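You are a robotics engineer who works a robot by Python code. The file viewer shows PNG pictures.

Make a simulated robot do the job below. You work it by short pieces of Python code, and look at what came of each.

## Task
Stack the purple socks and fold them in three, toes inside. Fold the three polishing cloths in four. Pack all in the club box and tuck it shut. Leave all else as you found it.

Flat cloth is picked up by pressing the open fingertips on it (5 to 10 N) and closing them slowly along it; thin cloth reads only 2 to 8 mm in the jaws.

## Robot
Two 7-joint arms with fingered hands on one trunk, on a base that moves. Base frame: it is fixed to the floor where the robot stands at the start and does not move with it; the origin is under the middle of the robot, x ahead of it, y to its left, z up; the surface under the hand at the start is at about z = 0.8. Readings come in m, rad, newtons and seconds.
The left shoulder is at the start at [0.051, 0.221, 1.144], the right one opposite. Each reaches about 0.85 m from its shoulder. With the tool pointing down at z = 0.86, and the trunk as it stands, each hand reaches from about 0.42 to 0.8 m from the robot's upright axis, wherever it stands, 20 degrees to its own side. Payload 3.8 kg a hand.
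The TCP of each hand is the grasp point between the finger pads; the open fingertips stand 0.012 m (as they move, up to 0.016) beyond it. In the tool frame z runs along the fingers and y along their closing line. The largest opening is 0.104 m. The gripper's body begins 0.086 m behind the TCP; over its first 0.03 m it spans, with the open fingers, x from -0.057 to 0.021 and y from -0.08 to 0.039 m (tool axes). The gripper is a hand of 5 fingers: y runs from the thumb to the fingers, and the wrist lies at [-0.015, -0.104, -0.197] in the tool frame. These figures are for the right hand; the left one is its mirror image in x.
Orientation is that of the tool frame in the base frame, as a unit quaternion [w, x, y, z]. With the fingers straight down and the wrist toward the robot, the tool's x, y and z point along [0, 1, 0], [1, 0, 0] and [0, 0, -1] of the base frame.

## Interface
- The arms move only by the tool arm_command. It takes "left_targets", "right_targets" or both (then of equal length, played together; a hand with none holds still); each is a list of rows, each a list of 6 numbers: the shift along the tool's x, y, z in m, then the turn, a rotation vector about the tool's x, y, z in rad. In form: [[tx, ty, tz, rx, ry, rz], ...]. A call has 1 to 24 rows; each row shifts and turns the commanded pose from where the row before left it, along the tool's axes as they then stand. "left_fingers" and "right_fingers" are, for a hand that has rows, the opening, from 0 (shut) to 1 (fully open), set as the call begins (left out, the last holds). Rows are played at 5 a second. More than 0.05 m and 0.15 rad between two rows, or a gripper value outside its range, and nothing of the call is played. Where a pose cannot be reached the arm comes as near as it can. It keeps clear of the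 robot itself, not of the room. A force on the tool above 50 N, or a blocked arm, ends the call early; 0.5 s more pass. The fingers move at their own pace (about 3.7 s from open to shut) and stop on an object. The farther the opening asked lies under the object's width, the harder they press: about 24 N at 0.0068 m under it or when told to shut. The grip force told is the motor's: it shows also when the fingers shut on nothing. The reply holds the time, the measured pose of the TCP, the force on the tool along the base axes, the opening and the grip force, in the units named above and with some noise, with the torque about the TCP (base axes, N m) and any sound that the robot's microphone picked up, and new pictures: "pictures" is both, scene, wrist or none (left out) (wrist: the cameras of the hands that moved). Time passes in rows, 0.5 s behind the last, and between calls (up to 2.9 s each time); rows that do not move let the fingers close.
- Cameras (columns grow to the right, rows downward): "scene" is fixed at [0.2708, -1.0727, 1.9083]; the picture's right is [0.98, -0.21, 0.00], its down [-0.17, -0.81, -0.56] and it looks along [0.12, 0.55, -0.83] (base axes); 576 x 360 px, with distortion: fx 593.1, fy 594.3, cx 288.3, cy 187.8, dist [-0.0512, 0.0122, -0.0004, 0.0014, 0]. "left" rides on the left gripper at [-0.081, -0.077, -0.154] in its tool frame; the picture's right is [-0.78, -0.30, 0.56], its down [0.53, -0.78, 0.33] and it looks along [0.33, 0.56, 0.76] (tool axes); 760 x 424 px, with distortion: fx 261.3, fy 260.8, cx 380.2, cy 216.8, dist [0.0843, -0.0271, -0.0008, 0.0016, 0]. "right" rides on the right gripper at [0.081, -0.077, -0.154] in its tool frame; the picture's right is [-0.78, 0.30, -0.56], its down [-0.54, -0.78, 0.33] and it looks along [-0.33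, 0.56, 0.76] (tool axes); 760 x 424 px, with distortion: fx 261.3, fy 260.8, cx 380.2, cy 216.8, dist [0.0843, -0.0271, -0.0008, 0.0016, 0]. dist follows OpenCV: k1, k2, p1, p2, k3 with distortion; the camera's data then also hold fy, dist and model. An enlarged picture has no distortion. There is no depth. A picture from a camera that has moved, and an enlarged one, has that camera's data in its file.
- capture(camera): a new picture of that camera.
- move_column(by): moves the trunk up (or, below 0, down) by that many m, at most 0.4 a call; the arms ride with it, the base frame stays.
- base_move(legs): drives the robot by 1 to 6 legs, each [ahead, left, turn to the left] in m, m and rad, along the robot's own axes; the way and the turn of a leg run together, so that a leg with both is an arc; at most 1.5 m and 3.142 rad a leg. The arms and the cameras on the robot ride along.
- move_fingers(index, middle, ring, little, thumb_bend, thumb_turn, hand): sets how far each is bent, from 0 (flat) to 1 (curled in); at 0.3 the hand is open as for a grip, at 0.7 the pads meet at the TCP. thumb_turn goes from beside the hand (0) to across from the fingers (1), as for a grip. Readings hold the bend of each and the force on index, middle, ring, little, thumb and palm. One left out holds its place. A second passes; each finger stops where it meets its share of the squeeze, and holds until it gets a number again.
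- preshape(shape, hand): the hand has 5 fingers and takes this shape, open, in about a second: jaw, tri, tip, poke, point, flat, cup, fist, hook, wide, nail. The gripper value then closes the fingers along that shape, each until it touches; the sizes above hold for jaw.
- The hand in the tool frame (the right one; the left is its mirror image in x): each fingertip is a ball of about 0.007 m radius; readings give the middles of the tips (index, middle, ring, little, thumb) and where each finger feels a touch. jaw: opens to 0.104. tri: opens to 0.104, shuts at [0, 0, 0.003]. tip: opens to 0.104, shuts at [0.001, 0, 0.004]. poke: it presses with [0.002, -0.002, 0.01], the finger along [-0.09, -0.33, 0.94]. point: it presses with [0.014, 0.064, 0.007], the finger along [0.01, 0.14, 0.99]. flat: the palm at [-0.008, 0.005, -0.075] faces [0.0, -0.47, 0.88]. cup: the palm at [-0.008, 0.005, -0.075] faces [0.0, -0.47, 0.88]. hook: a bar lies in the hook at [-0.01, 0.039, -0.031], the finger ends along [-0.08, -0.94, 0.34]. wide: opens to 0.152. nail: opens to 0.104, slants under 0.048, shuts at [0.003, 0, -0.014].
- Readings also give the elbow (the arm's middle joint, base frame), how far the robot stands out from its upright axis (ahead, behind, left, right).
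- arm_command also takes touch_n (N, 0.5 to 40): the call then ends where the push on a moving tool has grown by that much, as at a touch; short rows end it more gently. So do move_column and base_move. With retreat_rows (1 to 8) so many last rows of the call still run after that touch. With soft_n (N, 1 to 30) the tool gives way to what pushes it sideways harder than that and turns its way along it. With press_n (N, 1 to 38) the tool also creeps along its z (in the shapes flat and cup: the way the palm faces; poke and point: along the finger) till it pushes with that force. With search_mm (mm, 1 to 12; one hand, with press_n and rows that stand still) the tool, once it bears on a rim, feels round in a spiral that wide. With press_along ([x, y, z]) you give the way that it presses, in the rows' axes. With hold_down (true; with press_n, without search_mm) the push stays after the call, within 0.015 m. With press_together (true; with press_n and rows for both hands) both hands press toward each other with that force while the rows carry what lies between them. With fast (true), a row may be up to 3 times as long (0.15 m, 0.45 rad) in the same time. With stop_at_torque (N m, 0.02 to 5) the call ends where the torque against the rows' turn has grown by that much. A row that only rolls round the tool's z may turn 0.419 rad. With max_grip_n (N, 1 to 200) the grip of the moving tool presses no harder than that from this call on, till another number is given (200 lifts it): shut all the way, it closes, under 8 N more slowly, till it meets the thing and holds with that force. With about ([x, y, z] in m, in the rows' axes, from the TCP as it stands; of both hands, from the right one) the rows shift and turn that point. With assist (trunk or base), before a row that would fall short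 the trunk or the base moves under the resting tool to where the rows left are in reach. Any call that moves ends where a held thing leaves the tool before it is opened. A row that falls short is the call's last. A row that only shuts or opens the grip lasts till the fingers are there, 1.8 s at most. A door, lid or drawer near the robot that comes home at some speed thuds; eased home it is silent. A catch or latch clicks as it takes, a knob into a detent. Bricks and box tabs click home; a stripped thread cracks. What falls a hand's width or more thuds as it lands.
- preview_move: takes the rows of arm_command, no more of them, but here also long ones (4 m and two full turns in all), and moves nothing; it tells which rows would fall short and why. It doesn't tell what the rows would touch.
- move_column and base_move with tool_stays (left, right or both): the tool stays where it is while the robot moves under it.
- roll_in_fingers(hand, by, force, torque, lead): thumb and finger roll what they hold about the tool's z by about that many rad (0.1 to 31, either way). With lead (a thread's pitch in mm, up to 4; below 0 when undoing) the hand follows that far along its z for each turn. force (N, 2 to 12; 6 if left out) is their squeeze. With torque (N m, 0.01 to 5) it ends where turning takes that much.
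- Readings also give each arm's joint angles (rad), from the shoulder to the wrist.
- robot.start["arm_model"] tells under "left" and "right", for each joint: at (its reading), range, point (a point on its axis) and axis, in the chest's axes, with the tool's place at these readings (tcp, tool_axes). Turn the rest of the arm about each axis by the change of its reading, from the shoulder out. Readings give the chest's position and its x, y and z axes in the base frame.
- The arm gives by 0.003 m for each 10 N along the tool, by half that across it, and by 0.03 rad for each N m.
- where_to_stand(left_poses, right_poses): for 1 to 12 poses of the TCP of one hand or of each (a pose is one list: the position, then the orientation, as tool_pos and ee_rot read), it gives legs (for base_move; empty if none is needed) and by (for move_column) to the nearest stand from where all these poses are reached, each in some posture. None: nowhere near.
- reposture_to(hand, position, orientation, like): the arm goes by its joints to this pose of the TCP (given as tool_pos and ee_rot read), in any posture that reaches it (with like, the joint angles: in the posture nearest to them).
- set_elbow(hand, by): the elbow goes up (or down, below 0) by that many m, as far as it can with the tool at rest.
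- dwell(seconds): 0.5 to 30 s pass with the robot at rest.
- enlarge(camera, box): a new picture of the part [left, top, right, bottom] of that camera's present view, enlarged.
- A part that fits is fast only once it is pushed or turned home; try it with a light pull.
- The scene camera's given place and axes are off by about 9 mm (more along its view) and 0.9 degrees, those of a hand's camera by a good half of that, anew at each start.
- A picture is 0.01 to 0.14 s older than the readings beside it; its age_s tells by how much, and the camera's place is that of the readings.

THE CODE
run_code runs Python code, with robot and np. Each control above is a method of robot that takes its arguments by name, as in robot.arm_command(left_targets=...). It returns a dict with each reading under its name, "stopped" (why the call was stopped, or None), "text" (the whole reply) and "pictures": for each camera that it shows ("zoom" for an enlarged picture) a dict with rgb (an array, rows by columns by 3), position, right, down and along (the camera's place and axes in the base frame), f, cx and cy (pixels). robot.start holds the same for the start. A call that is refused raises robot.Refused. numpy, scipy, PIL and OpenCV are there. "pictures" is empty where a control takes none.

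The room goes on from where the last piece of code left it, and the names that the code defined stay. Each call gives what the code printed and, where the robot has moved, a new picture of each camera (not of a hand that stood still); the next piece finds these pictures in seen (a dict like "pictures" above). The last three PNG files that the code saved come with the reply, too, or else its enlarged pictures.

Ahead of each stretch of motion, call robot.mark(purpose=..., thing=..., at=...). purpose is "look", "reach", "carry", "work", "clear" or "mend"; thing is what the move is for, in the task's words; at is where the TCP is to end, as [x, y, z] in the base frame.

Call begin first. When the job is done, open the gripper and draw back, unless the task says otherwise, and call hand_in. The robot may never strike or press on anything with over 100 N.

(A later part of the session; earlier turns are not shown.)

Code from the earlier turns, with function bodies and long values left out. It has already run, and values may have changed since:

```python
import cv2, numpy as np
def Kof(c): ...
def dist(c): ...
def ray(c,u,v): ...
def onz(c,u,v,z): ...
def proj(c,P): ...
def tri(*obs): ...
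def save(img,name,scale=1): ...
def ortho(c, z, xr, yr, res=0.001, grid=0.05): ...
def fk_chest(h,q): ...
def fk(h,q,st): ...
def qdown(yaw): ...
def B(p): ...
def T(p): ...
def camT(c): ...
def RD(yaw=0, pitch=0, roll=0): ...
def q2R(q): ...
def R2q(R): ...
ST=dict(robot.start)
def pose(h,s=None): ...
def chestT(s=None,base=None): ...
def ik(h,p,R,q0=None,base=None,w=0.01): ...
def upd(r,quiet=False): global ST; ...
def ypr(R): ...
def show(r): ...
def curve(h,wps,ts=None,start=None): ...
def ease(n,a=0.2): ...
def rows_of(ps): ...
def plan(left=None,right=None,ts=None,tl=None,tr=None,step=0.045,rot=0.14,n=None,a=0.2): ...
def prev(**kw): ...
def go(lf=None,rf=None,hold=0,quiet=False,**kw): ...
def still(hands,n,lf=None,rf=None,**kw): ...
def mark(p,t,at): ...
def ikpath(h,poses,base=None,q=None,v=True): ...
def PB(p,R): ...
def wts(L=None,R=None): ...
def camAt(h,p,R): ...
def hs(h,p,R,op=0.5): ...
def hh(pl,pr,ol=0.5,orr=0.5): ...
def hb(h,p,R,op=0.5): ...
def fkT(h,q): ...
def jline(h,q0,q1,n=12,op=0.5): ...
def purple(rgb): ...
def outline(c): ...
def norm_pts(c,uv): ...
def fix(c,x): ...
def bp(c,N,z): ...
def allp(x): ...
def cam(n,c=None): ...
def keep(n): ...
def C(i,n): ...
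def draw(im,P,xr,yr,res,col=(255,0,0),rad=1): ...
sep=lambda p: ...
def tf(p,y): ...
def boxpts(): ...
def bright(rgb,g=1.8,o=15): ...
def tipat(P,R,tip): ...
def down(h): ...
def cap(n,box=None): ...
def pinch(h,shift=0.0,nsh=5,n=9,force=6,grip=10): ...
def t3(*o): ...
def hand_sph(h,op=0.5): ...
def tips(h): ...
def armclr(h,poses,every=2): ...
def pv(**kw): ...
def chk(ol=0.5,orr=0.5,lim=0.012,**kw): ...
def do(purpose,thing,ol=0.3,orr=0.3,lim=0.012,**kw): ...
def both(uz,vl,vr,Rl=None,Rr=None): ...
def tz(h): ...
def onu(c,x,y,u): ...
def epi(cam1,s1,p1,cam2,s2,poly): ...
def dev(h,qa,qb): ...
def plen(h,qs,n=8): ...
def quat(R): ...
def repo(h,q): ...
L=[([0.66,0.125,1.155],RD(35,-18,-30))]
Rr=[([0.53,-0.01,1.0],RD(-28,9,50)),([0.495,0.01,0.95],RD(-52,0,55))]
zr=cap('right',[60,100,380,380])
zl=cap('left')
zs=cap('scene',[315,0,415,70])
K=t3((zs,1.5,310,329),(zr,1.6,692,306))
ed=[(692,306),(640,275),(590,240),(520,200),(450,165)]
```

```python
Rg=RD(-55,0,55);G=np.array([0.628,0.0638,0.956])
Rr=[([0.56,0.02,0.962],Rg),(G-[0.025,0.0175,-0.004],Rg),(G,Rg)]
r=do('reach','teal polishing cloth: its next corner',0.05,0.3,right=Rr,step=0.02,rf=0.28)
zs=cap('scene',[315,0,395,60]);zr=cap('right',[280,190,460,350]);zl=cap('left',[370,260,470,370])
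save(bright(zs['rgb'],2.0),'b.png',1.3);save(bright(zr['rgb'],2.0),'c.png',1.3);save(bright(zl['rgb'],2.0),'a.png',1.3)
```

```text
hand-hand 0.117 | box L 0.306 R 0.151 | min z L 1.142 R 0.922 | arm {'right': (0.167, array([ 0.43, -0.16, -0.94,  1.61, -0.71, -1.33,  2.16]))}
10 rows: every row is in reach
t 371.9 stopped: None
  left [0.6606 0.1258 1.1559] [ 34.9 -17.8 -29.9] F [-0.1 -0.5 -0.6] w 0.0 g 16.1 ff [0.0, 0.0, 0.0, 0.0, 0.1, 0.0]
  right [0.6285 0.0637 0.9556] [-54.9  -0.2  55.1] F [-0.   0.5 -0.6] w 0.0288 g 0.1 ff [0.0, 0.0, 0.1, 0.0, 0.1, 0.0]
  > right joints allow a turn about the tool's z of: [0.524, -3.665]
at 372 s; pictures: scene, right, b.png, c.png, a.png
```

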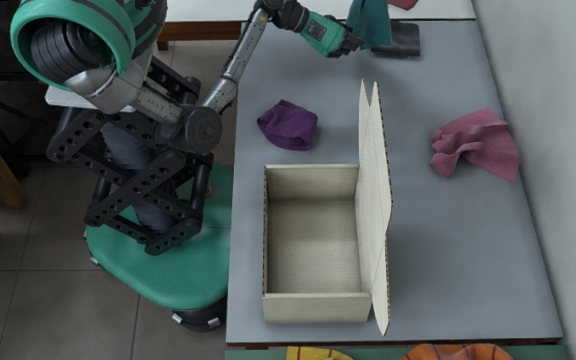

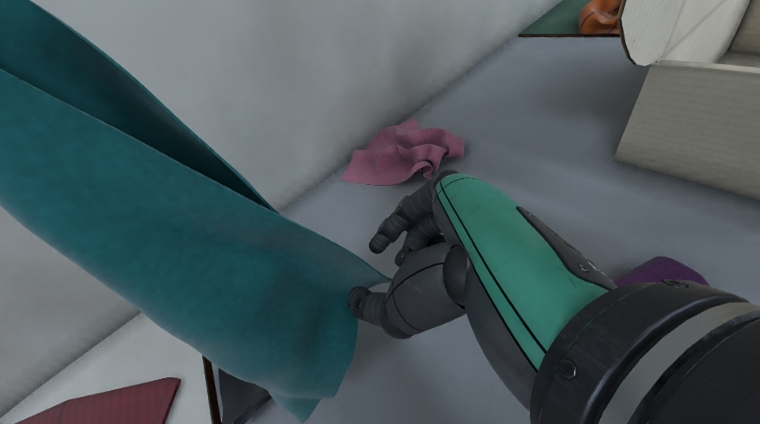

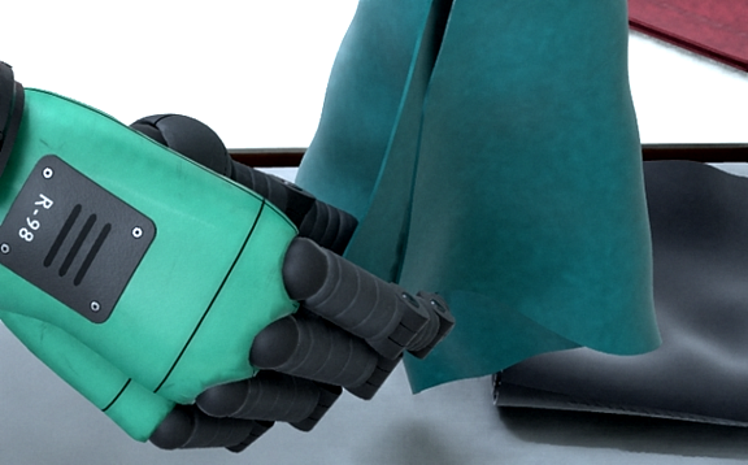

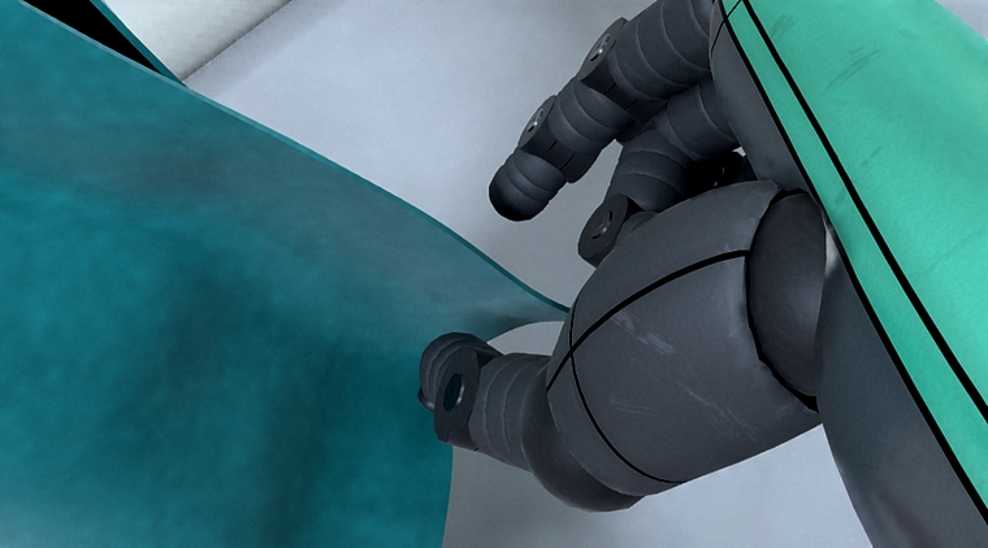

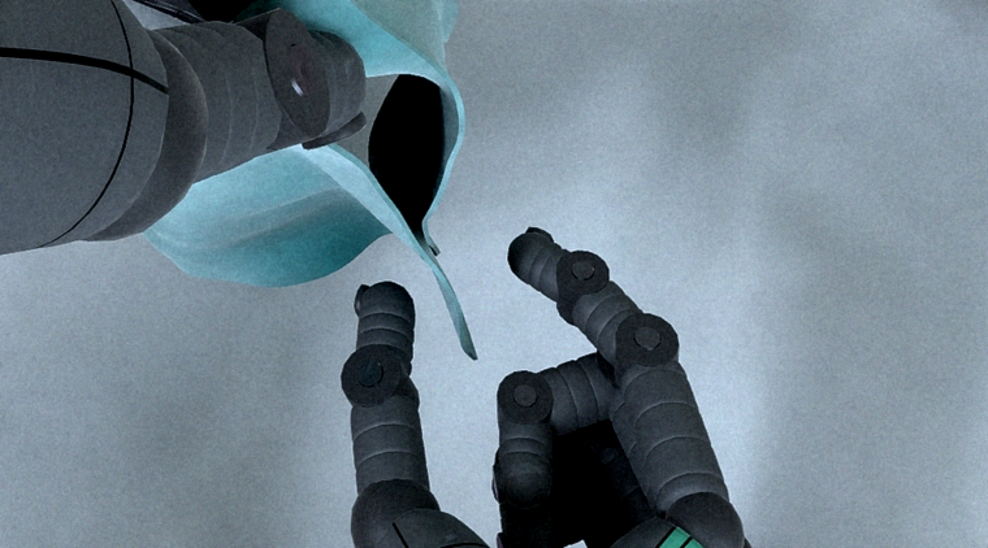

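```python
G2=G-0.002*np.array([0.82,0.57,0])
r=do('reach','teal polishing cloth: its next corner',0.05,0.1,right=[(G2,Rg)],n=1,hold=5,rf=0,max_grip_n=16)
L=[([0.615,0.185,1.135],RD(62,-20,-30)),([0.55,0.245,1.075],RD(88,-20,-30))]
Rr=[([0.585,0.04,1.005],RD(-25,12,36)),([0.55,0.042,1.075],RD(12,22,14))]
ikpath('left',L+[([u,0.245,z],RD(88,-20,-30)) for u,z in((0.62,0.98),(0.68,0.905),(0.57,0.828))]);ikpath('right',Rr)
RW,PS=plan(left=L,right=Rr,n=16);print([round(float(np.linalg.norm(a_[0]-b_[0])),3) for a_,b_ in zip(PS['left'],PS['right'])])
r=do('work','teal polishing cloth: spread it',0.05,0.05,left=L,right=Rr,n=16,a=0.3)
zl=cap('left');zs=cap('scene',[270,0,410,90]);zr=cap('right')
save(bright(zs['rgb']),'b.png',1.5)
```

```text
hand-hand 0.117 | box L 0.306 R 0.160 | min z L 1.142 R 0.929 | arm {'right': (0.124, array([ 0.61, -0.04, -1.11,  1.62, -0.53, -1.45,  2.32]))}
1 rows: every row is in reach
t 373.6 stopped: None
  left [0.6605 0.1258 1.1557] [ 34.9 -17.9 -29.8] F [ 0.3 -0.3 -0.5] w 0.0 g 16.4 ff [0.0, 0.0, 0.1, 0.0, 0.0, 0.0]
  right [0.626  0.0633 0.9557] [-54.9  -0.2  55.1] F [-0.2  0.7 -0.6] w 0.0 g 15.9 ff [0.1, 0.1, 0.0, 0.1, 0.1, 0.0]
  > right joints allow a turn about the tool's z of: [0.524, -3.665]
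left [0.615 0.185 1.135] [ 62. -20. -30.] err 0.0000 0.000 [ 1.57  1.24 -1.18  2.1   1.22 -1.62  2.21] elb [0.29 0.44 1.23] wr [0.5  0.2  1.32]
left [0.55  0.245 1.075] [ 88. -20. -30.] err 0.0000 0.000 [ 1.48  1.45 -1.26  2.36  1.12 -1.72  2.72] elb [0.24 0.46 1.22] wr [0.44 0.21 1.26]
left [0.62  0.245 0.98 ] [ 88. -20. -30.] err 0.0000 0.000 [ 1.33  1.28 -1.4   2.1   0.89 -1.51  2.73] elb [0.28 0.44 1.19] wr [0.51 0.21 1.17]
left [0.68  0.245 0.905] [ 88. -20. -30.] err 0.0000 0.000 [ 1.25  1.08 -1.46  1.78  0.79 -1.34  2.7 ] elb [0.32 0.41 1.16] wr [0.57 0.21 1.09]
left [0.57  0.245 0.828] [ 88. -20. -30.] err 0.0000 0.000 [ 1.04  1.25 -1.57  2.06  0.54 -1.28  2.98] elb [0.27 0.44 1.15] wr [0.46 0.21 1.02]
right [0.585 0.04  1.005] [-25.  12.  36.] err 0.0000 0.000 [ 0.81  0.23 -1.14  1.98 -0.09 -1.48  1.75] elb [ 0.31 -0.31  1.02] wr [ 0.41 -0.02  1.13]
right [0.55  0.042 1.075] [12. 22. 14.] err 0.0000 0.000 [ 1.06  0.35 -1.13  2.14  0.31 -1.4   1.19] elb [ 0.35 -0.35  1.08] wr [ 0.4  -0.05  1.21]
[0.212, 0.212, 0.211, 0.209, 0.207, 0.204, 0.201, 0.199, 0.196, 0.193, 0.191, 0.19, 0.19, 0.193, 0.198, 0.202, 0.203]
hand-hand 0.100 | box L 0.306 R 0.129 | min z L 1.060 R 0.929 | arm {'left': (0.427, array([ 1.48,  1.45, -1.26,  2.36,  1.12, -1.72,  2.72])), 'right': (0.104, array([ 1.05,  0.34, -1.12,  2.14,  0.3 , -1.4 ,  1.17]))}
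16 rows: every row is in reach
t 377.5 stopped: None
  left [0.5497 0.2432 1.074 ] [ 88.2 -20.4 -29.9] F [ 0.1 -1.  -0.4] w 0.0 g 16.0 ff [0.1, 0.0, 0.0, 0.0, 0.1, 0.1]
  right [0.5507 0.0419 1.0752] [12.  21.8 14. ] F [-0.1  0.6 -0.4] w 0.0 g 16.1 ff [0.0, 0.0, 0.0, 0.1, 0.0, 0.0]
  > left joints allow a turn about the tool's z of: [0.349, -0.349]
  > right joints allow a turn about the tool's z of: [0.873, -4.014]
at 378 s; pictures: scene, right, left, b.png
```

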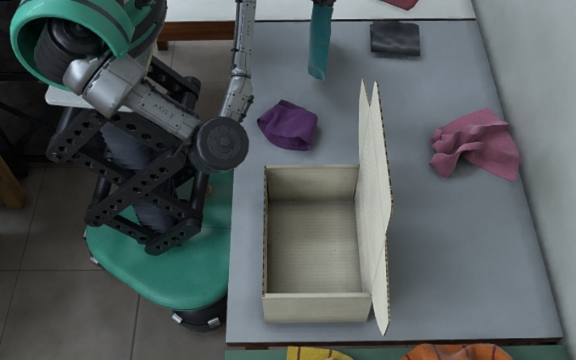

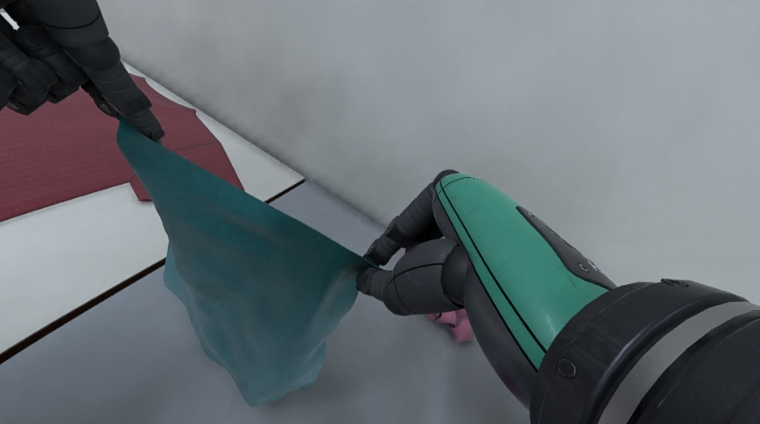

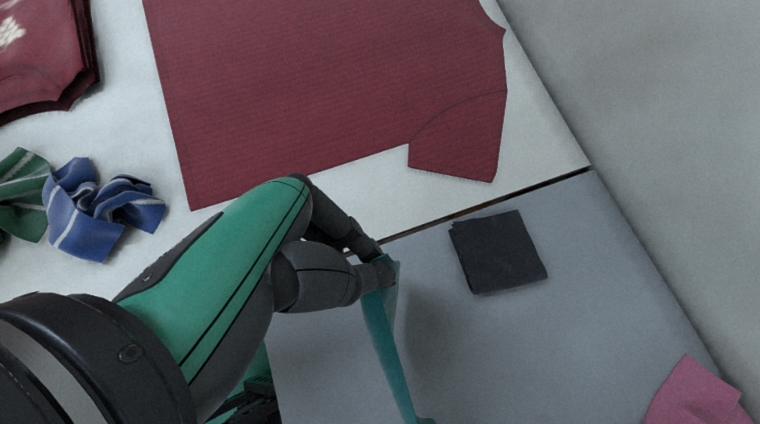

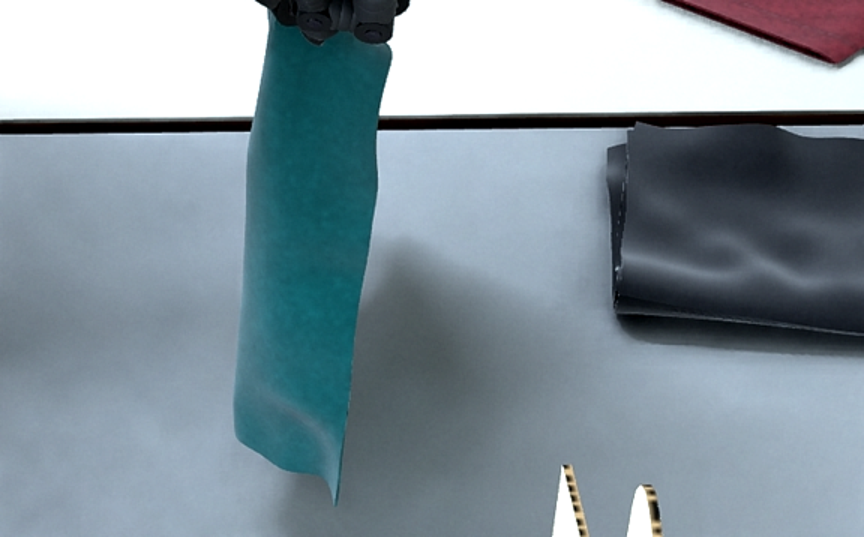

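```python
zs=cap('scene',[270,0,410,90]);zr=cap('right');zl=cap('left',[330,240,500,424])
save(bright(zs['rgb']),'b.png',1.2);save(bright(zr['rgb']),'c.png',1.4);save(bright(zl['rgb']),'a.png',1.2)
print(ST['left_joint angles'],ST['right_joint angles'])
for yw in(90,100,110):
  for pt in(-10,0,10):
    for ro in(-15,0):
        R1=RD(yw,pt,ro);q,e1,e2,pts=ik('left',np.array([0.56,0.25,1.06]),R1)
        print(yw,pt,ro,'err %.3f %.3f'%(e1,e2),q.round(2),'hh %.3f'%hh((np.array([0.56,0.25,1.06]),R1),(np.array([0.56,0.042,1.06]),RD(5,12,-10)),0.05,0.05))
```

```text
[1.436, 1.449, -1.216, 2.365, 1.119, -1.719, 2.724] [1.025, 0.328, -1.103, 2.133, 0.297, -1.412, 1.152]
90 -10 -15 err 0.000 0.000 [ 1.49  1.23 -1.28  2.15  1.13 -1.98  2.55] hh 0.028
90 -10 0 err 0.000 0.000 [ 1.84  1.12 -1.66  1.95  1.38 -1.99  2.4 ] hh 0.063
90 0 -15 err 0.000 0.000 [ 1.91  1.13 -1.79  2.15  1.15 -1.99  2.65] hh 0.007
90 0 0 err 0.000 0.000 [ 2.07  1.   -1.97  1.95  1.39 -1.99  2.49] hh 0.047
90 10 -15 err 0.000 0.000 [ 2.14  0.97 -2.12  2.14  1.19 -1.99  2.74] hh -0.006
90 10 0 err 0.000 0.000 [ 2.2   0.84 -2.19  1.93  1.43 -1.99  2.56] hh 0.029
100 -10 -15 err 0.000 0.000 [ 1.74  1.18 -1.56  2.1   1.24 -1.99  2.76] hh 0.030
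100 -10 0 err 0.000 0.000 [ 1.93  1.08 -1.78  1.9   1.47 -1.99  2.57] hh 0.067
100 0 -15 err 0.000 0.000 [ 2.05  1.04 -1.96  2.07  1.3  -1.99  2.83] hh 0.017
100 0 0 err 0.000 0.000 [ 2.12  0.93 -2.06  1.87  1.52 -1.99  2.63] hh 0.057
100 10 -15 err 0.000 0.000 [ 2.2   0.86 -2.2   2.03  1.36 -1.99  2.89] hh 0.003
100 10 0 err 0.000 0.000 [ 2.22  0.76 -2.25  1.83  1.57 -1.99  2.68] hh 0.037
110 -10 -15 err 0.000 0.000 [ 1.89  1.12 -1.74  2.04  1.36 -1.99  2.95] hh 0.033
110 -10 0 err 0.000 0.000 [ 1.99  1.05 -1.85  1.84  1.56 -1.99  2.74] hh 0.072
110 0 -15 err 0.001 0.006 [ 2.12  0.96 -2.05  1.98  1.43 -1.99  2.98] hh 0.028
110 0 0 err 0.000 0.000 [ 2.15  0.88 -2.11  1.79  1.63 -1.99  2.77] hh 0.068
110 10 -15 err 0.002 0.020 [ 2.22  0.78 -2.25  1.92  1.51 -1.99  2.98] hh 0.016
110 10 0 err 0.000 0.000 [ 2.23  0.7  -2.3   1.73  1.71 -1.99  2.78] hh 0.044
at 379 s; pictures: b.png, c.png, a.png
```

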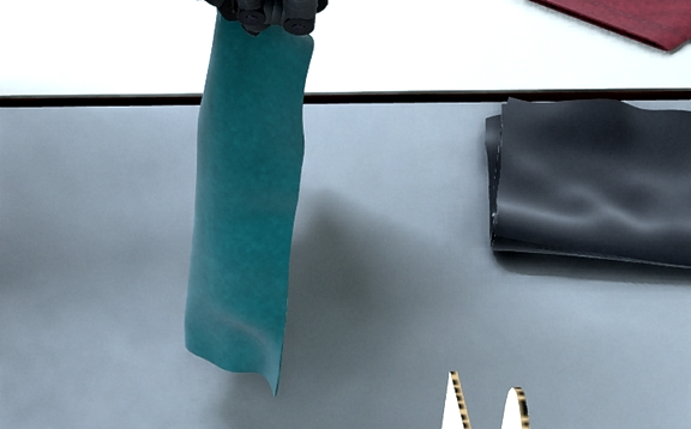

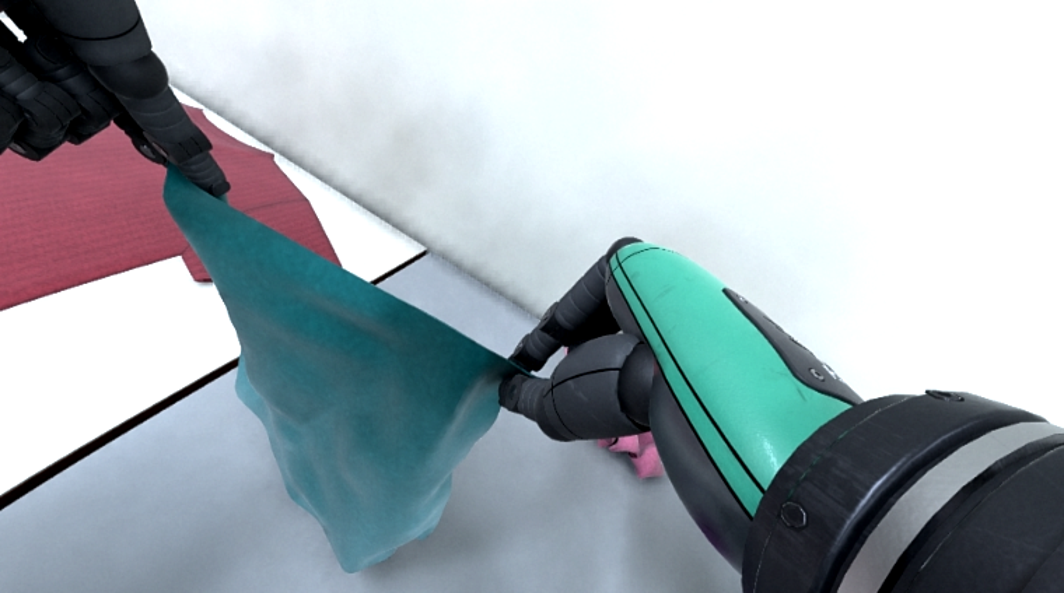

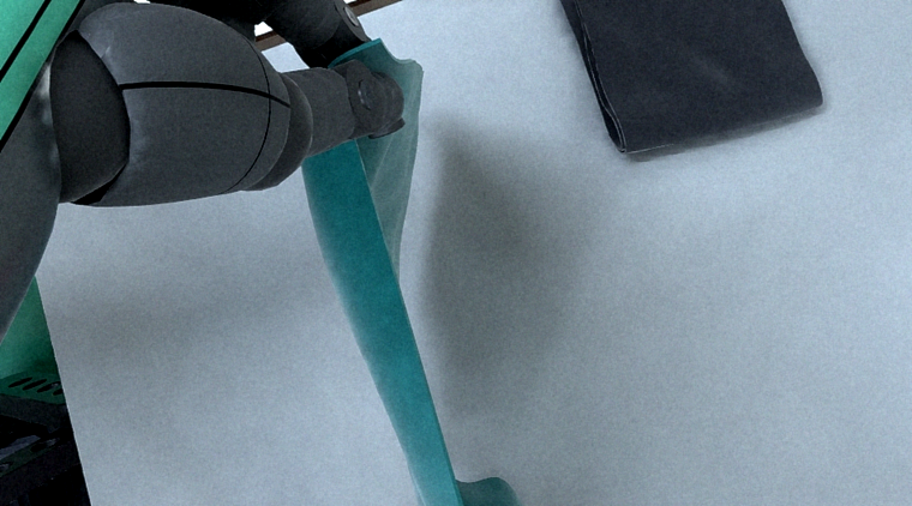

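```python
L=[([0.552,0.246,1.07],RD(95,-18,-20))];Rr=[([0.548,0.040,1.07],RD(-6,0,-10))]
ikpath('left',L);ikpath('right',Rr)
r=do('work','teal polishing cloth: spread it',0.05,0.05,left=L,right=Rr,n=7,a=0.3)
zs=cap('scene',[270,0,410,90]);save(bright(zs['rgb']),'b.png',1.2)
```

```text
left [0.552 0.246 1.07 ] [ 95. -18. -20.] err 0.0000 0.000 [ 1.47  1.31 -1.22  2.22  1.21 -1.9   2.71] elb [0.27 0.45 1.22] wr [0.47 0.2  1.27]
right [0.548 0.04  1.07 ] [ -6.  -0. -10.] err 0.0000 0.000 [ 1.43 -0.04 -1.27  1.63  0.66 -1.99  1.3 ] elb [ 0.4  -0.24  1.17] wr [0.45 0.07 1.27]
hand-hand -0.005 | box L 0.406 R 0.171 | min z L 1.055 R 1.058 | arm {'left': (0.413, array([ 1.46,  1.31, -1.22,  2.22,  1.21, -1.9 ,  2.71])), 'right': (0.129, array([ 1.43, -0.04, -1.27,  1.63,  0.66, -1.99,  1.3 ]))}
NOT MOVED
at 379 s; pictures: b.png
```

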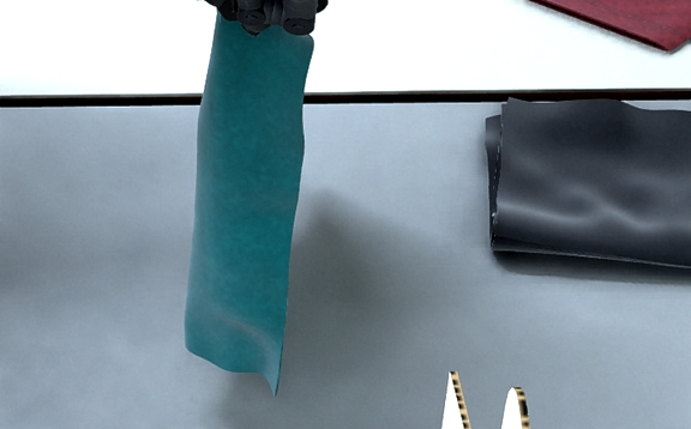

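```python
for Rl in(RD(88,-20,-30),RD(92,-28,-22),RD(95,-25,-12)):
  for Rr_ in(RD(0,0,0),RD(0,-5,2),RD(8,0,-5),RD(-8,0,4),RD(5,-5,-3)):
    q,e1,e2,pts=ik('right',np.array([0.55,0.04,1.065]),Rr_);q2,e3,e4,_=ik('left',np.array([0.552,0.246,1.065]),Rl)
    print(ypr(Rl),ypr(Rr_),'hh %.3f'%hh((np.array([0.552,0.246,1.065]),Rl),(np.array([0.55,0.04,1.065]),Rr_),0.05,0.05),q.round(2),'%.3f %.3f'%(e2,e4))
```

```text
[ 88. -20. -30.] [ 0. -0.  0.] hh 0.029 [ 1.2   0.02 -1.08  1.77  0.49 -1.91  1.15] 0.000 0.000
[ 88. -20. -30.] [ 0. -5.  2.] hh 0.037 [ 1.2   0.02 -1.04  1.73  0.57 -1.91  1.14] 0.000 0.000
[ 88. -20. -30.] [ 8. -0. -5.] hh 0.027 [ 1.23  0.03 -1.11  1.76  0.53 -1.87  1.02] 0.000 0.000
[ 88. -20. -30.] [-8. -0.  4.] hh 0.032 [ 1.16  0.01 -1.06  1.78  0.43 -1.95  1.28] 0.000 0.000
[ 88. -20. -30.] [ 5. -5. -3.] hh 0.028 [ 1.23  0.   -1.07  1.7   0.59 -1.91  1.04] 0.000 0.000
[ 92. -28. -22.] [ 0. -0.  0.] hh 0.054 [ 1.2   0.02 -1.08  1.77  0.49 -1.91  1.15] 0.000 0.000
[ 92. -28. -22.] [ 0. -5.  2.] hh 0.058 [ 1.2   0.02 -1.04  1.73  0.57 -1.91  1.14] 0.000 0.000
[ 92. -28. -22.] [ 8. -0. -5.] hh 0.055 [ 1.23  0.03 -1.11  1.76  0.53 -1.87  1.02] 0.000 0.000
[ 92. -28. -22.] [-8. -0.  4.] hh 0.054 [ 1.16  0.01 -1.06  1.78  0.43 -1.95  1.28] 0.000 0.000
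[ 92. -28. -22.] [ 5. -5. -3.] hh 0.052 [ 1.23  0.   -1.07  1.7   0.59 -1.91  1.04] 0.000 0.000
[ 95. -25. -12.] [ 0. -0.  0.] hh 0.054 [ 1.2   0.02 -1.08  1.77  0.49 -1.91  1.15] 0.000 0.000
[ 95. -25. -12.] [ 0. -5.  2.] hh 0.054 [ 1.2   0.02 -1.04  1.73  0.57 -1.91  1.14] 0.000 0.000
[ 95. -25. -12.] [ 8. -0. -5.] hh 0.059 [ 1.23  0.03 -1.11  1.76  0.53 -1.87  1.02] 0.000 0.000
[ 95. -25. -12.] [-8. -0.  4.] hh 0.052 [ 1.16  0.01 -1.06  1.78  0.43 -1.95  1.28] 0.000 0.000
[ 95. -25. -12.] [ 5. -5. -3.] hh 0.050 [ 1.23  0.   -1.07  1.7   0.59 -1.91  1.04] 0.000 0.000
at 379 s; pictures: none, as the robot has not moved
```

```python
Rl=RD(94,-25,-18);Rr_=RD(0,-3,-2)
r=do('work','teal polishing cloth: spread it',0.05,0.05,left=[([0.552,0.247,1.066],Rl)],right=[([0.548,0.039,1.066],Rr_)],n=7,a=0.3)
zs=cap('scene',[270,0,410,90]);save(bright(zs['rgb']),'b.png',1.2)
```

```text
hand-hand 0.042 | box L 0.407 R 0.171 | min z L 1.050 R 1.054 | arm {'left': (0.43, array([ 1.45,  1.39, -1.2 ,  2.2 ,  1.31, -1.77,  2.64])), 'right': (0.129, array([ 1.22, -0.  , -1.07,  1.72,  0.53, -1.94,  1.13]))}
7 rows: every row is in reach
t 380.9 stopped: None
  left [0.552  0.2476 1.0666] [ 93.8 -25.  -18. ] F [ 0.1 -0.5 -0.3] w 0.0 g 16.3 ff [0.0, 0.0, 0.0, 0.1, 0.1, 0.0]
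  right [0.5469 0.0393 1.0665] [ 0.2 -3.1 -1.9] F [ 0.1  0.4 -0.2] w 0.0 g 16.0 ff [0.0, 0.0, 0.0, 0.0, 0.0, 0.1]
  > left joints allow a turn about the tool's z of: [1.745, -0.524]
  > right joints allow a turn about the tool's z of: [1.396, -2.793]
at 381 s; pictures: scene, right, left, b.png
```

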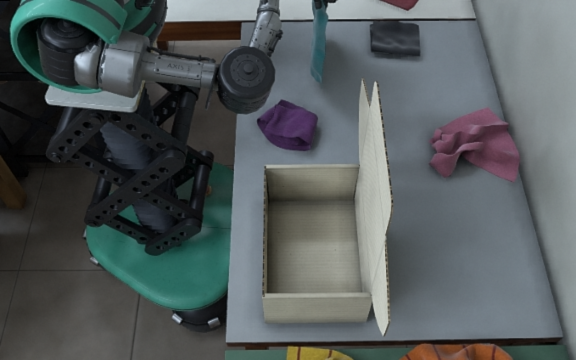

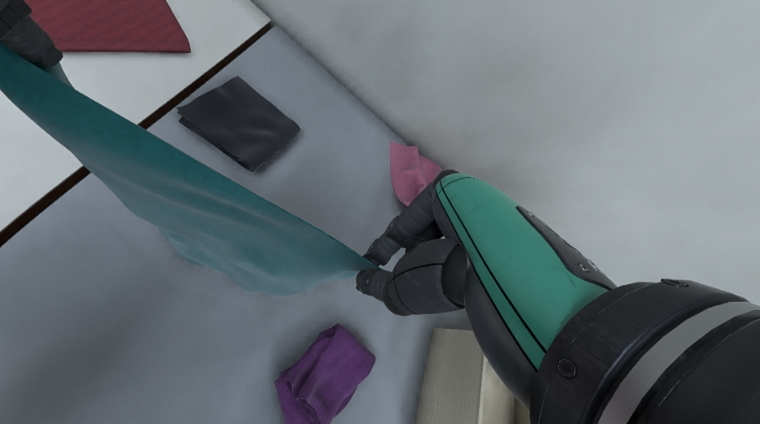

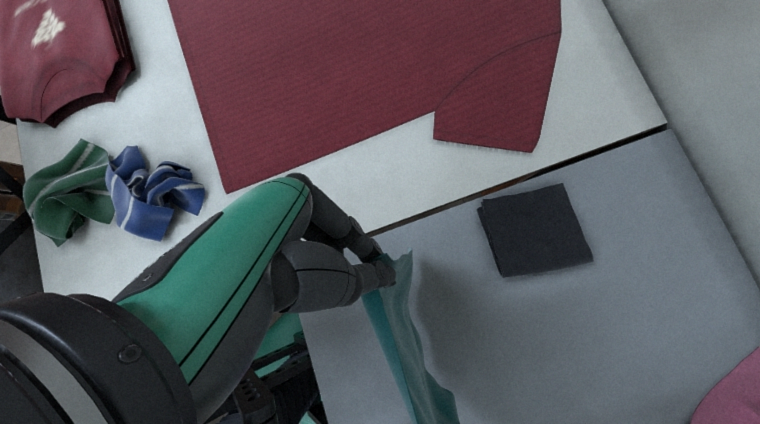

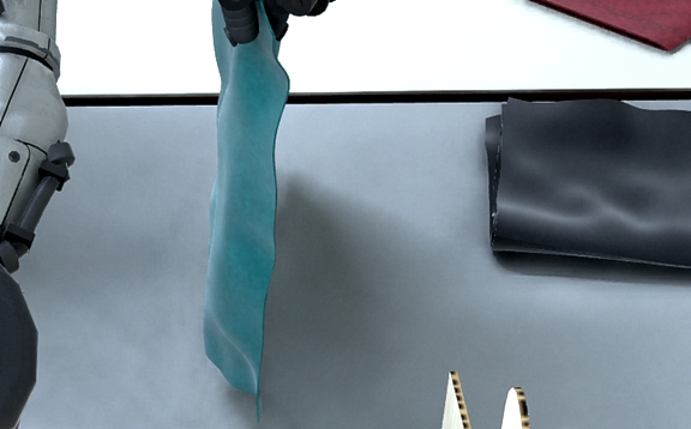

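```python
zs=cap('scene',[270,0,410,90]);zr=cap('right');zl=cap('left')
o,d=ray(zs,259/1.2,421/1.2)
for z in(0.82,0.83,0.84): p=onz(zs,259/1.2,421/1.2,z);print(p,proj(zr,p).round())
for z in(0.82,0.83,0.84): p=onz(zl,412,250,z);print(p,proj(zs,p).round()*1.2,proj(zr,p).round())
uz=[(0.528,1.05),(0.535,1.028),(0.565,1.012),(0.61,0.978),(0.66,0.93),(0.673,0.905),(0.638,0.893)]
pr=[-3,0,4,10,16,20,25];rl=[-18,-19,-20,-23,-26,-28,-30]
L=[([u+0.003,0.248,z],RD(92,-25,r_)) for (u,z),r_ in zip(uz,rl)];Rr=[([u,0.038,z],RD(0+p_/4,p_,-2+p_/5)) for (u,z),p_ in zip(uz,pr)]
ikpath('left',L);ikpath('right',Rr);chk(0.05,0.05,left=L,right=Rr,step=0.018);pv(left=L,right=Rr,step=0.018)
```

```text
[0.5563 0.0264 0.82  ] [[294. 290.]]
[0.5555 0.017  0.83  ] [[302. 293.]]
[0.5548 0.0076 0.84  ] [[309. 296.]]
[0.575 0.246 0.82 ] [[278.4 134.4]] [[137. 195.]]
[0.5753 0.2461 0.83  ] [[279.6 120. ]] [[136. 191.]]
[0.5755 0.2462 0.84  ] [[280.8 106.8]] [[135. 188.]]
left [0.531 0.248 1.05 ] [ 92. -25. -18.] err 0.0000 0.000 [ 1.42  1.47 -1.22  2.29  1.3  -1.72  2.63] elb [0.23 0.47 1.22] wr [0.46 0.23 1.26]
left [0.538 0.248 1.028] [ 92. -25. -19.] err 0.0000 0.000 [ 1.38  1.46 -1.25  2.28  1.23 -1.66  2.65] elb [0.23 0.47 1.22] wr [0.46 0.23 1.24]
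left [0.568 0.248 1.012] [ 92. -25. -20.] err 0.0000 0.000 [ 1.36  1.39 -1.28  2.18  1.17 -1.62  2.64] elb [0.25 0.46 1.21] wr [0.49 0.23 1.22]
left [0.613 0.248 0.978] [ 92. -25. -23.] err 0.0000 0.000 [ 1.31  1.28 -1.33  2.03  1.05 -1.52  2.66] elb [0.28 0.45 1.19] wr [0.52 0.22 1.18]
left [0.663 0.248 0.93 ] [ 92. -25. -26.] err 0.0000 0.000 [ 1.25  1.14 -1.38  1.83  0.94 -1.39  2.67] elb [0.31 0.43 1.17] wr [0.56 0.22 1.13]
left [0.676 0.248 0.905] [ 92. -25. -28.] err 0.0000 0.000 [ 1.22  1.1  -1.4   1.76  0.87 -1.33  2.71] elb [0.32 0.42 1.16] wr [0.57 0.22 1.1 ]
left [0.641 0.248 0.893] [ 92. -25. -30.] err 0.0000 0.000 [ 1.16  1.19 -1.43  1.91  0.8  -1.31  2.83] elb [0.29 0.43 1.16] wr [0.53 0.22 1.09]
right [0.528 0.038 1.05 ] [-0.7 -3.  -2.6] err 0.0000 0.000 [ 1.35  0.08 -1.25  1.79  0.71 -1.88  1.33] elb [ 0.39 -0.28  1.15] wr [0.43 0.03 1.25]
right [0.535 0.038 1.028] [ 0. -0. -2.] err 0.0000 0.000 [ 1.32  0.11 -1.3   1.82  0.64 -1.81  1.34] elb [ 0.39 -0.29  1.14] wr [0.43 0.03 1.23]
right [0.565 0.038 1.012] [ 1.   4.  -1.2] err 0.0000 0.000 [ 1.31  0.14 -1.34  1.77  0.56 -1.69  1.32] elb [ 0.39 -0.29  1.13] wr [0.45 0.03 1.2 ]
right [0.61  0.038 0.978] [ 2.5 10.   0. ] err 0.0000 0.000 [ 1.28  0.16 -1.42  1.68  0.43 -1.49  1.32] elb [ 0.38 -0.3   1.12] wr [0.47 0.02 1.15]
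right [0.66  0.038 0.93 ] [ 4.  16.   1.2] err 0.0000 0.000 [ 1.22  0.15 -1.49  1.5   0.27 -1.24  1.35] elb [ 0.38 -0.29  1.11] wr [0.51 0.01 1.09]
right [0.673 0.038 0.905] [ 5. 20.  2.] err 0.0000 0.000 [ 1.18  0.16 -1.53  1.45  0.15 -1.13  1.41] elb [ 0.37 -0.29  1.09] wr [0.51 0.   1.05]
right [0.638 0.038 0.893] [ 6.2 25.   3. ] err 0.0000 0.000 [ 1.12  0.23 -1.59  1.6  -0.03 -1.16  1.53] elb [ 0.36 -0.31  1.08] wr [ 0.46 -0.01  1.03]
hand-hand 0.043 | box L 0.359 R 0.149 | min z L 0.878 R 0.878 | arm {'left': (0.361, array([ 1.16,  1.19, -1.43,  1.91,  0.8 , -1.31,  2.83])), 'right': (0.115, array([ 1.12,  0.23, -1.59,  1.6 , -0.03, -1.16,  1.53]))}
22 rows: every row is in reach
at 381 s; pictures: scene, 615_zoom.png
```

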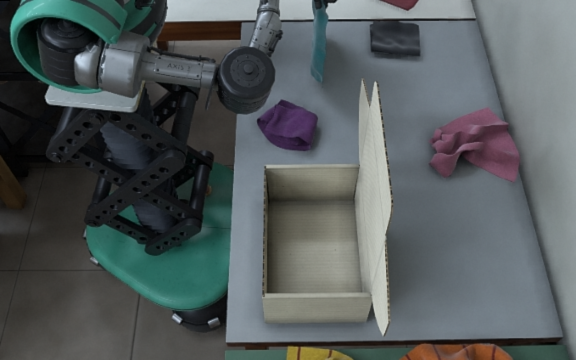

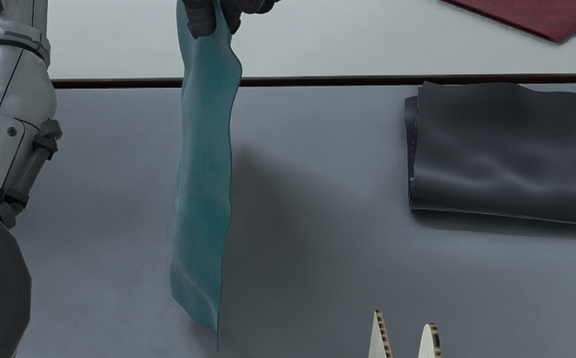

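```python
uz=[(0.528,1.054),(0.533,1.038),(0.565,1.02),(0.61,0.982),(0.66,0.932),(0.673,0.907),(0.638,0.894)]
L=[([u+0.003,0.248,z],RD(92,-25,r_)) for (u,z),r_ in zip(uz,rl)];Rr=[([u,0.038,z],RD(0+p_/4,p_,-2+p_/5)) for (u,z),p_ in zip(uz,pr)]
r=do('work','teal polishing cloth: first fold',0.05,0.05,left=L,right=Rr,step=0.017,a=0.15)
zl=cap('left');zs=cap('scene',[285,0,415,105]);zr=cap('right')
save(bright(zs['rgb']),'b.png',1.5)
```

```text
hand-hand 0.043 | box L 0.359 R 0.149 | min z L 0.879 R 0.879 | arm {'left': (0.361, array([ 1.16,  1.19, -1.42,  1.91,  0.8 , -1.31,  2.83])), 'right': (0.116, array([ 1.12,  0.23, -1.58,  1.6 , -0.03, -1.16,  1.53]))}
21 rows: every row is in reach
t 386.1 stopped: None
  left [0.6412 0.2482 0.8937] [ 92.2 -25.  -29.9] F [ 0.2 -0.4 -0.4] w 0.0 g 15.8 ff [0.0, 0.1, 0.0, 0.1, 0.0, 0.0]
  right [0.6394 0.0366 0.8944] [ 6.2 25.   2.7] F [-0.   0.2 -0.2] w 0.0 g 16.3 ff [0.0, 0.0, 0.1, 0.0, 0.1, 0.0]
  > left joints allow a turn about the tool's z of: [1.92, -0.524]
  > right joints allow a turn about the tool's z of: [1.571, -2.793]
at 386 s; pictures: scene, right, left, b.png
```

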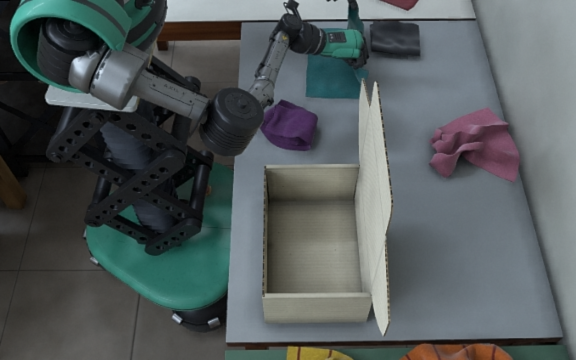

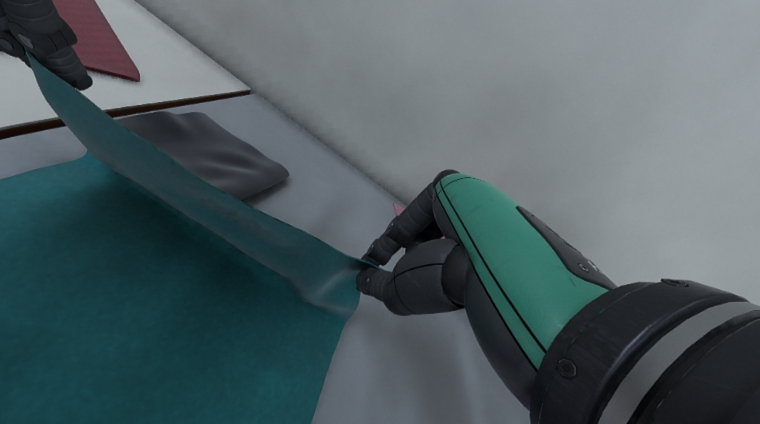

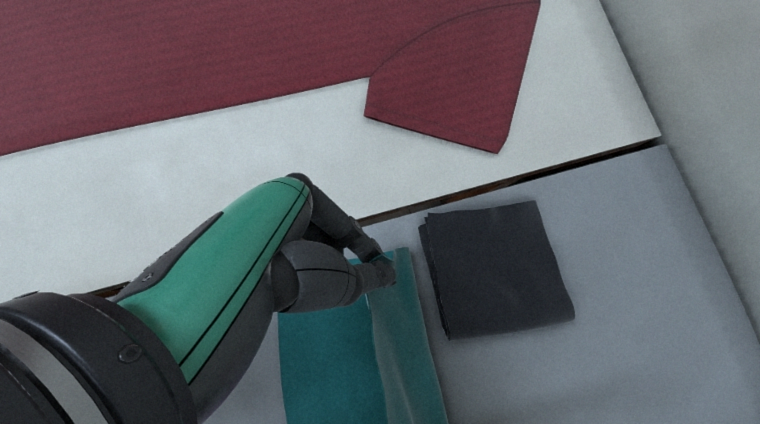

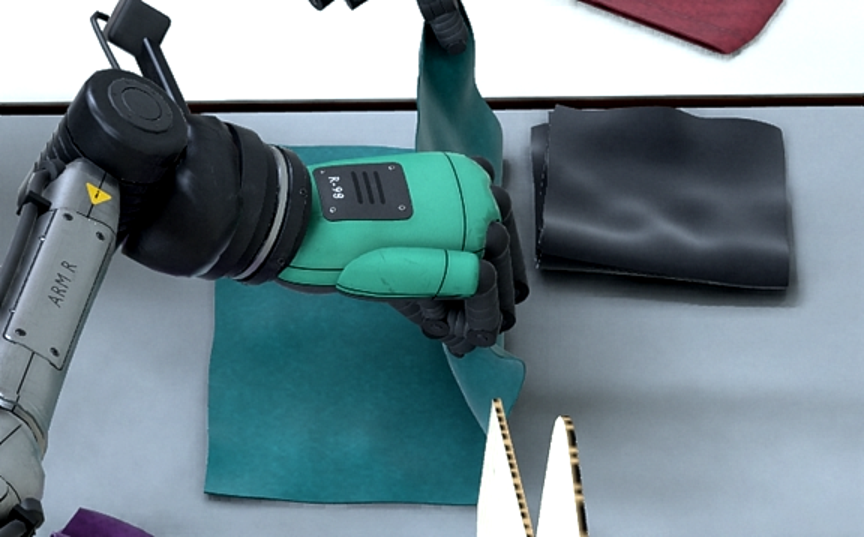

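```python
print('BR',onz(zs,204/1.5,492/1.5,0.802),'edge',onz(zs,216/1.5,285/1.5,0.802),'right edge',onz(zs,470/1.5,505/1.5,0.802),'left edge',onz(zs,320/1.5,146/1.5,0.802),onz(zs,410/1.5,147/1.5,0.802))
print('left cam edge',onz(zl,279,315,0.802),onz(zl,281,380,0.802),onz(zl,287,422,0.802),'fold',onz(zl,409,248,0.815),onz(zl,447,422,0.815))
```

```text
BR [0.5154 0.0167 0.802 ] edge [0.5246 0.1602 0.802 ] right edge [0.6452 0.0069 0.802 ] left edge [0.5827 0.2649 0.802 ] [0.6309 0.2635 0.802 ]
left cam edge [0.5381 0.2254 0.802 ] [0.529  0.1679 0.802 ] [0.5278 0.1325 0.802 ] fold [0.6814 0.2534 0.815 ] [0.6686 0.0966 0.815 ]
at 386 s; pictures: none, as the robot has not moved
```

```python
Rl=RD(88,-25,-32)
L=[([0.60,0.248,0.878],Rl),([0.566,0.247,0.852],Rl),([0.550,0.246,0.828],Rl)]
Rr=[([0.588,0.037,0.878],RD(4,32,4)),([0.548,0.037,0.852],RD(2,37,5)),([0.529,0.037,0.826],RD(0,40,5))]
ikpath('left',L)
r=do('work','teal polishing cloth: first fold',0.05,0.05,left=L,right=Rr,step=0.017)
zl=cap('left');zs=cap('scene',[285,0,415,105]);zr=cap('right')
save(bright(zs['rgb']),'b.png',1.5)
```

```text
left [0.6   0.248 0.878] [ 88. -25. -32.] err 0.0000 0.000 [ 1.14  1.3  -1.52  2.06  0.7  -1.23  2.9 ] elb [0.27 0.45 1.17] wr [0.48 0.22 1.07]
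left [0.566 0.247 0.852] [ 88. -25. -32.] err 0.0000 0.000 [ 0.99  1.34 -1.47  2.13  0.59 -1.21  2.98] elb [0.25 0.45 1.17] wr [0.45 0.22 1.04]
left [0.55  0.246 0.828] [ 88. -25. -32.] err 0.0000 0.000 [ 0.65  1.32 -1.19  2.13  0.49 -1.21  2.98] elb [0.24 0.45 1.15] wr [0.43 0.22 1.02]
hand-hand 0.084 | box L 0.363 R 0.149 | min z L 0.813 R 0.810 | arm {'left': (0.365, array([ 0.64,  1.32, -1.19,  2.13,  0.49, -1.21,  2.98])), 'right': (0.094, array([ 0.95,  0.19, -1.92,  1.67, -0.55, -1.51,  1.95]))}
11 rows: every row is in reach
t 388.8 stopped: None
  left [0.5501 0.2468 0.8274] [ 87.7 -25.  -32.3] F [ 0.2 -0.5 -0.1] w 0.0 g 16.0 ff [0.0, 0.0, 0.0, 0.0, 0.1, 0.0]
  right [0.5287 0.0362 0.8253] [-0.3 39.9  5.1] F [-0.1  0.5  0. ] w 0.0 g 15.9 ff [0.0, 0.0, 0.0, 0.1, 0.1, 0.0]
  > left joints allow a turn about the tool's z of: [1.92, -1.396]
  > right joints allow a turn about the tool's z of: [1.396, -2.269]
at 389 s; pictures: scene, right, left, b.png
```

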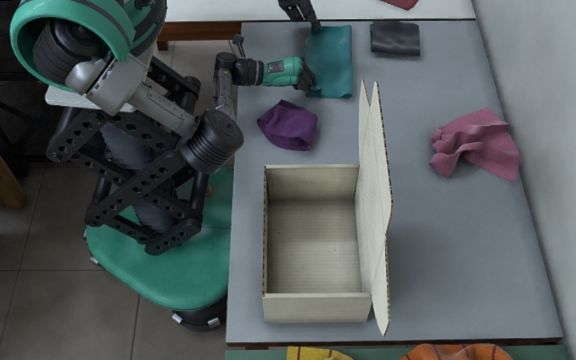

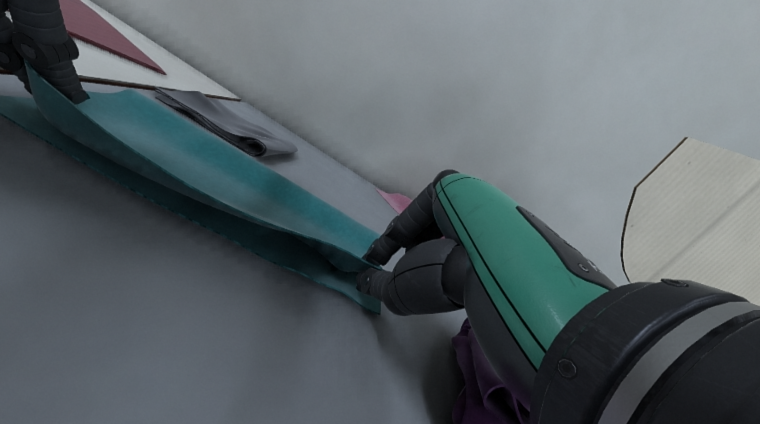

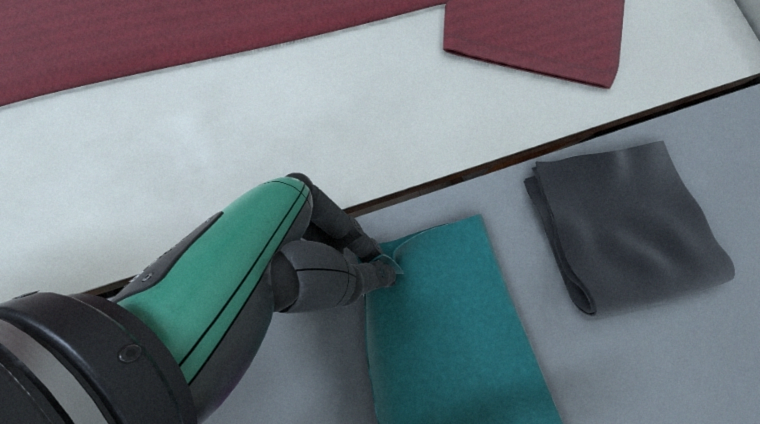

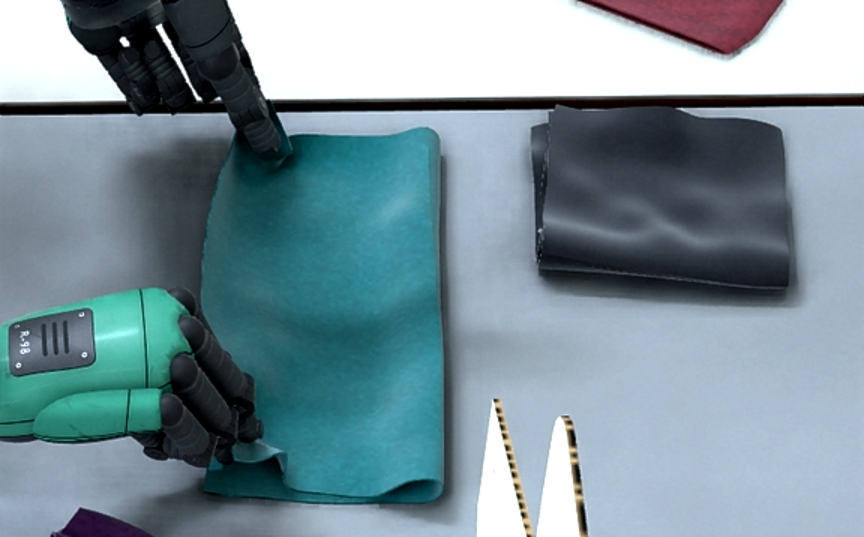

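```python
print('fold',onz(zs,443/1.5,492/1.5,0.807),onz(zs,441/1.5,300/1.5,0.807),onz(zs,439/1.5,140/1.5,0.809),onz(zl,481,215,0.809),onz(zl,560,422,0.807))
print('BR',onz(zs,204/1.5,492/1.5,0.802),'lower edge R cam',[onz(zr,x,y,0.802) for x,y in((380,313),(290,270),(180,214),(80,162),(2,115))])
print('top edge',[onz(zs,x/1.5,y/1.5,0.815) for x,y in((201,290),(207,215),(222,165))],[onz(zl,x,y,0.815) for x,y in((368,330),(370,380),(377,420))])
```

```text
fold [0.6319 0.0109 0.807 ] [0.6394 0.1428 0.807 ] [0.6457 0.2608 0.809 ] [0.6483 0.2556 0.809 ] [0.641  0.0989 0.807 ]
BR [0.5154 0.0167 0.802 ] lower edge R cam [array([0.5199, 0.02  , 0.802 ]), array([0.519 , 0.0915, 0.802 ]), array([0.5231, 0.1613, 0.802 ]), array([0.5271, 0.2135, 0.802 ]), array([0.5334, 0.2554, 0.802 ])]
top edge [array([0.5163, 0.1431, 0.815 ]), array([0.5205, 0.1981, 0.815 ]), array([0.5292, 0.236 , 0.815 ])] [array([0.5313, 0.2039, 0.815 ]), array([0.5224, 0.1734, 0.815 ]), array([0.5192, 0.1496, 0.815 ])]
at 389 s; pictures: none, as the robot has not moved
```

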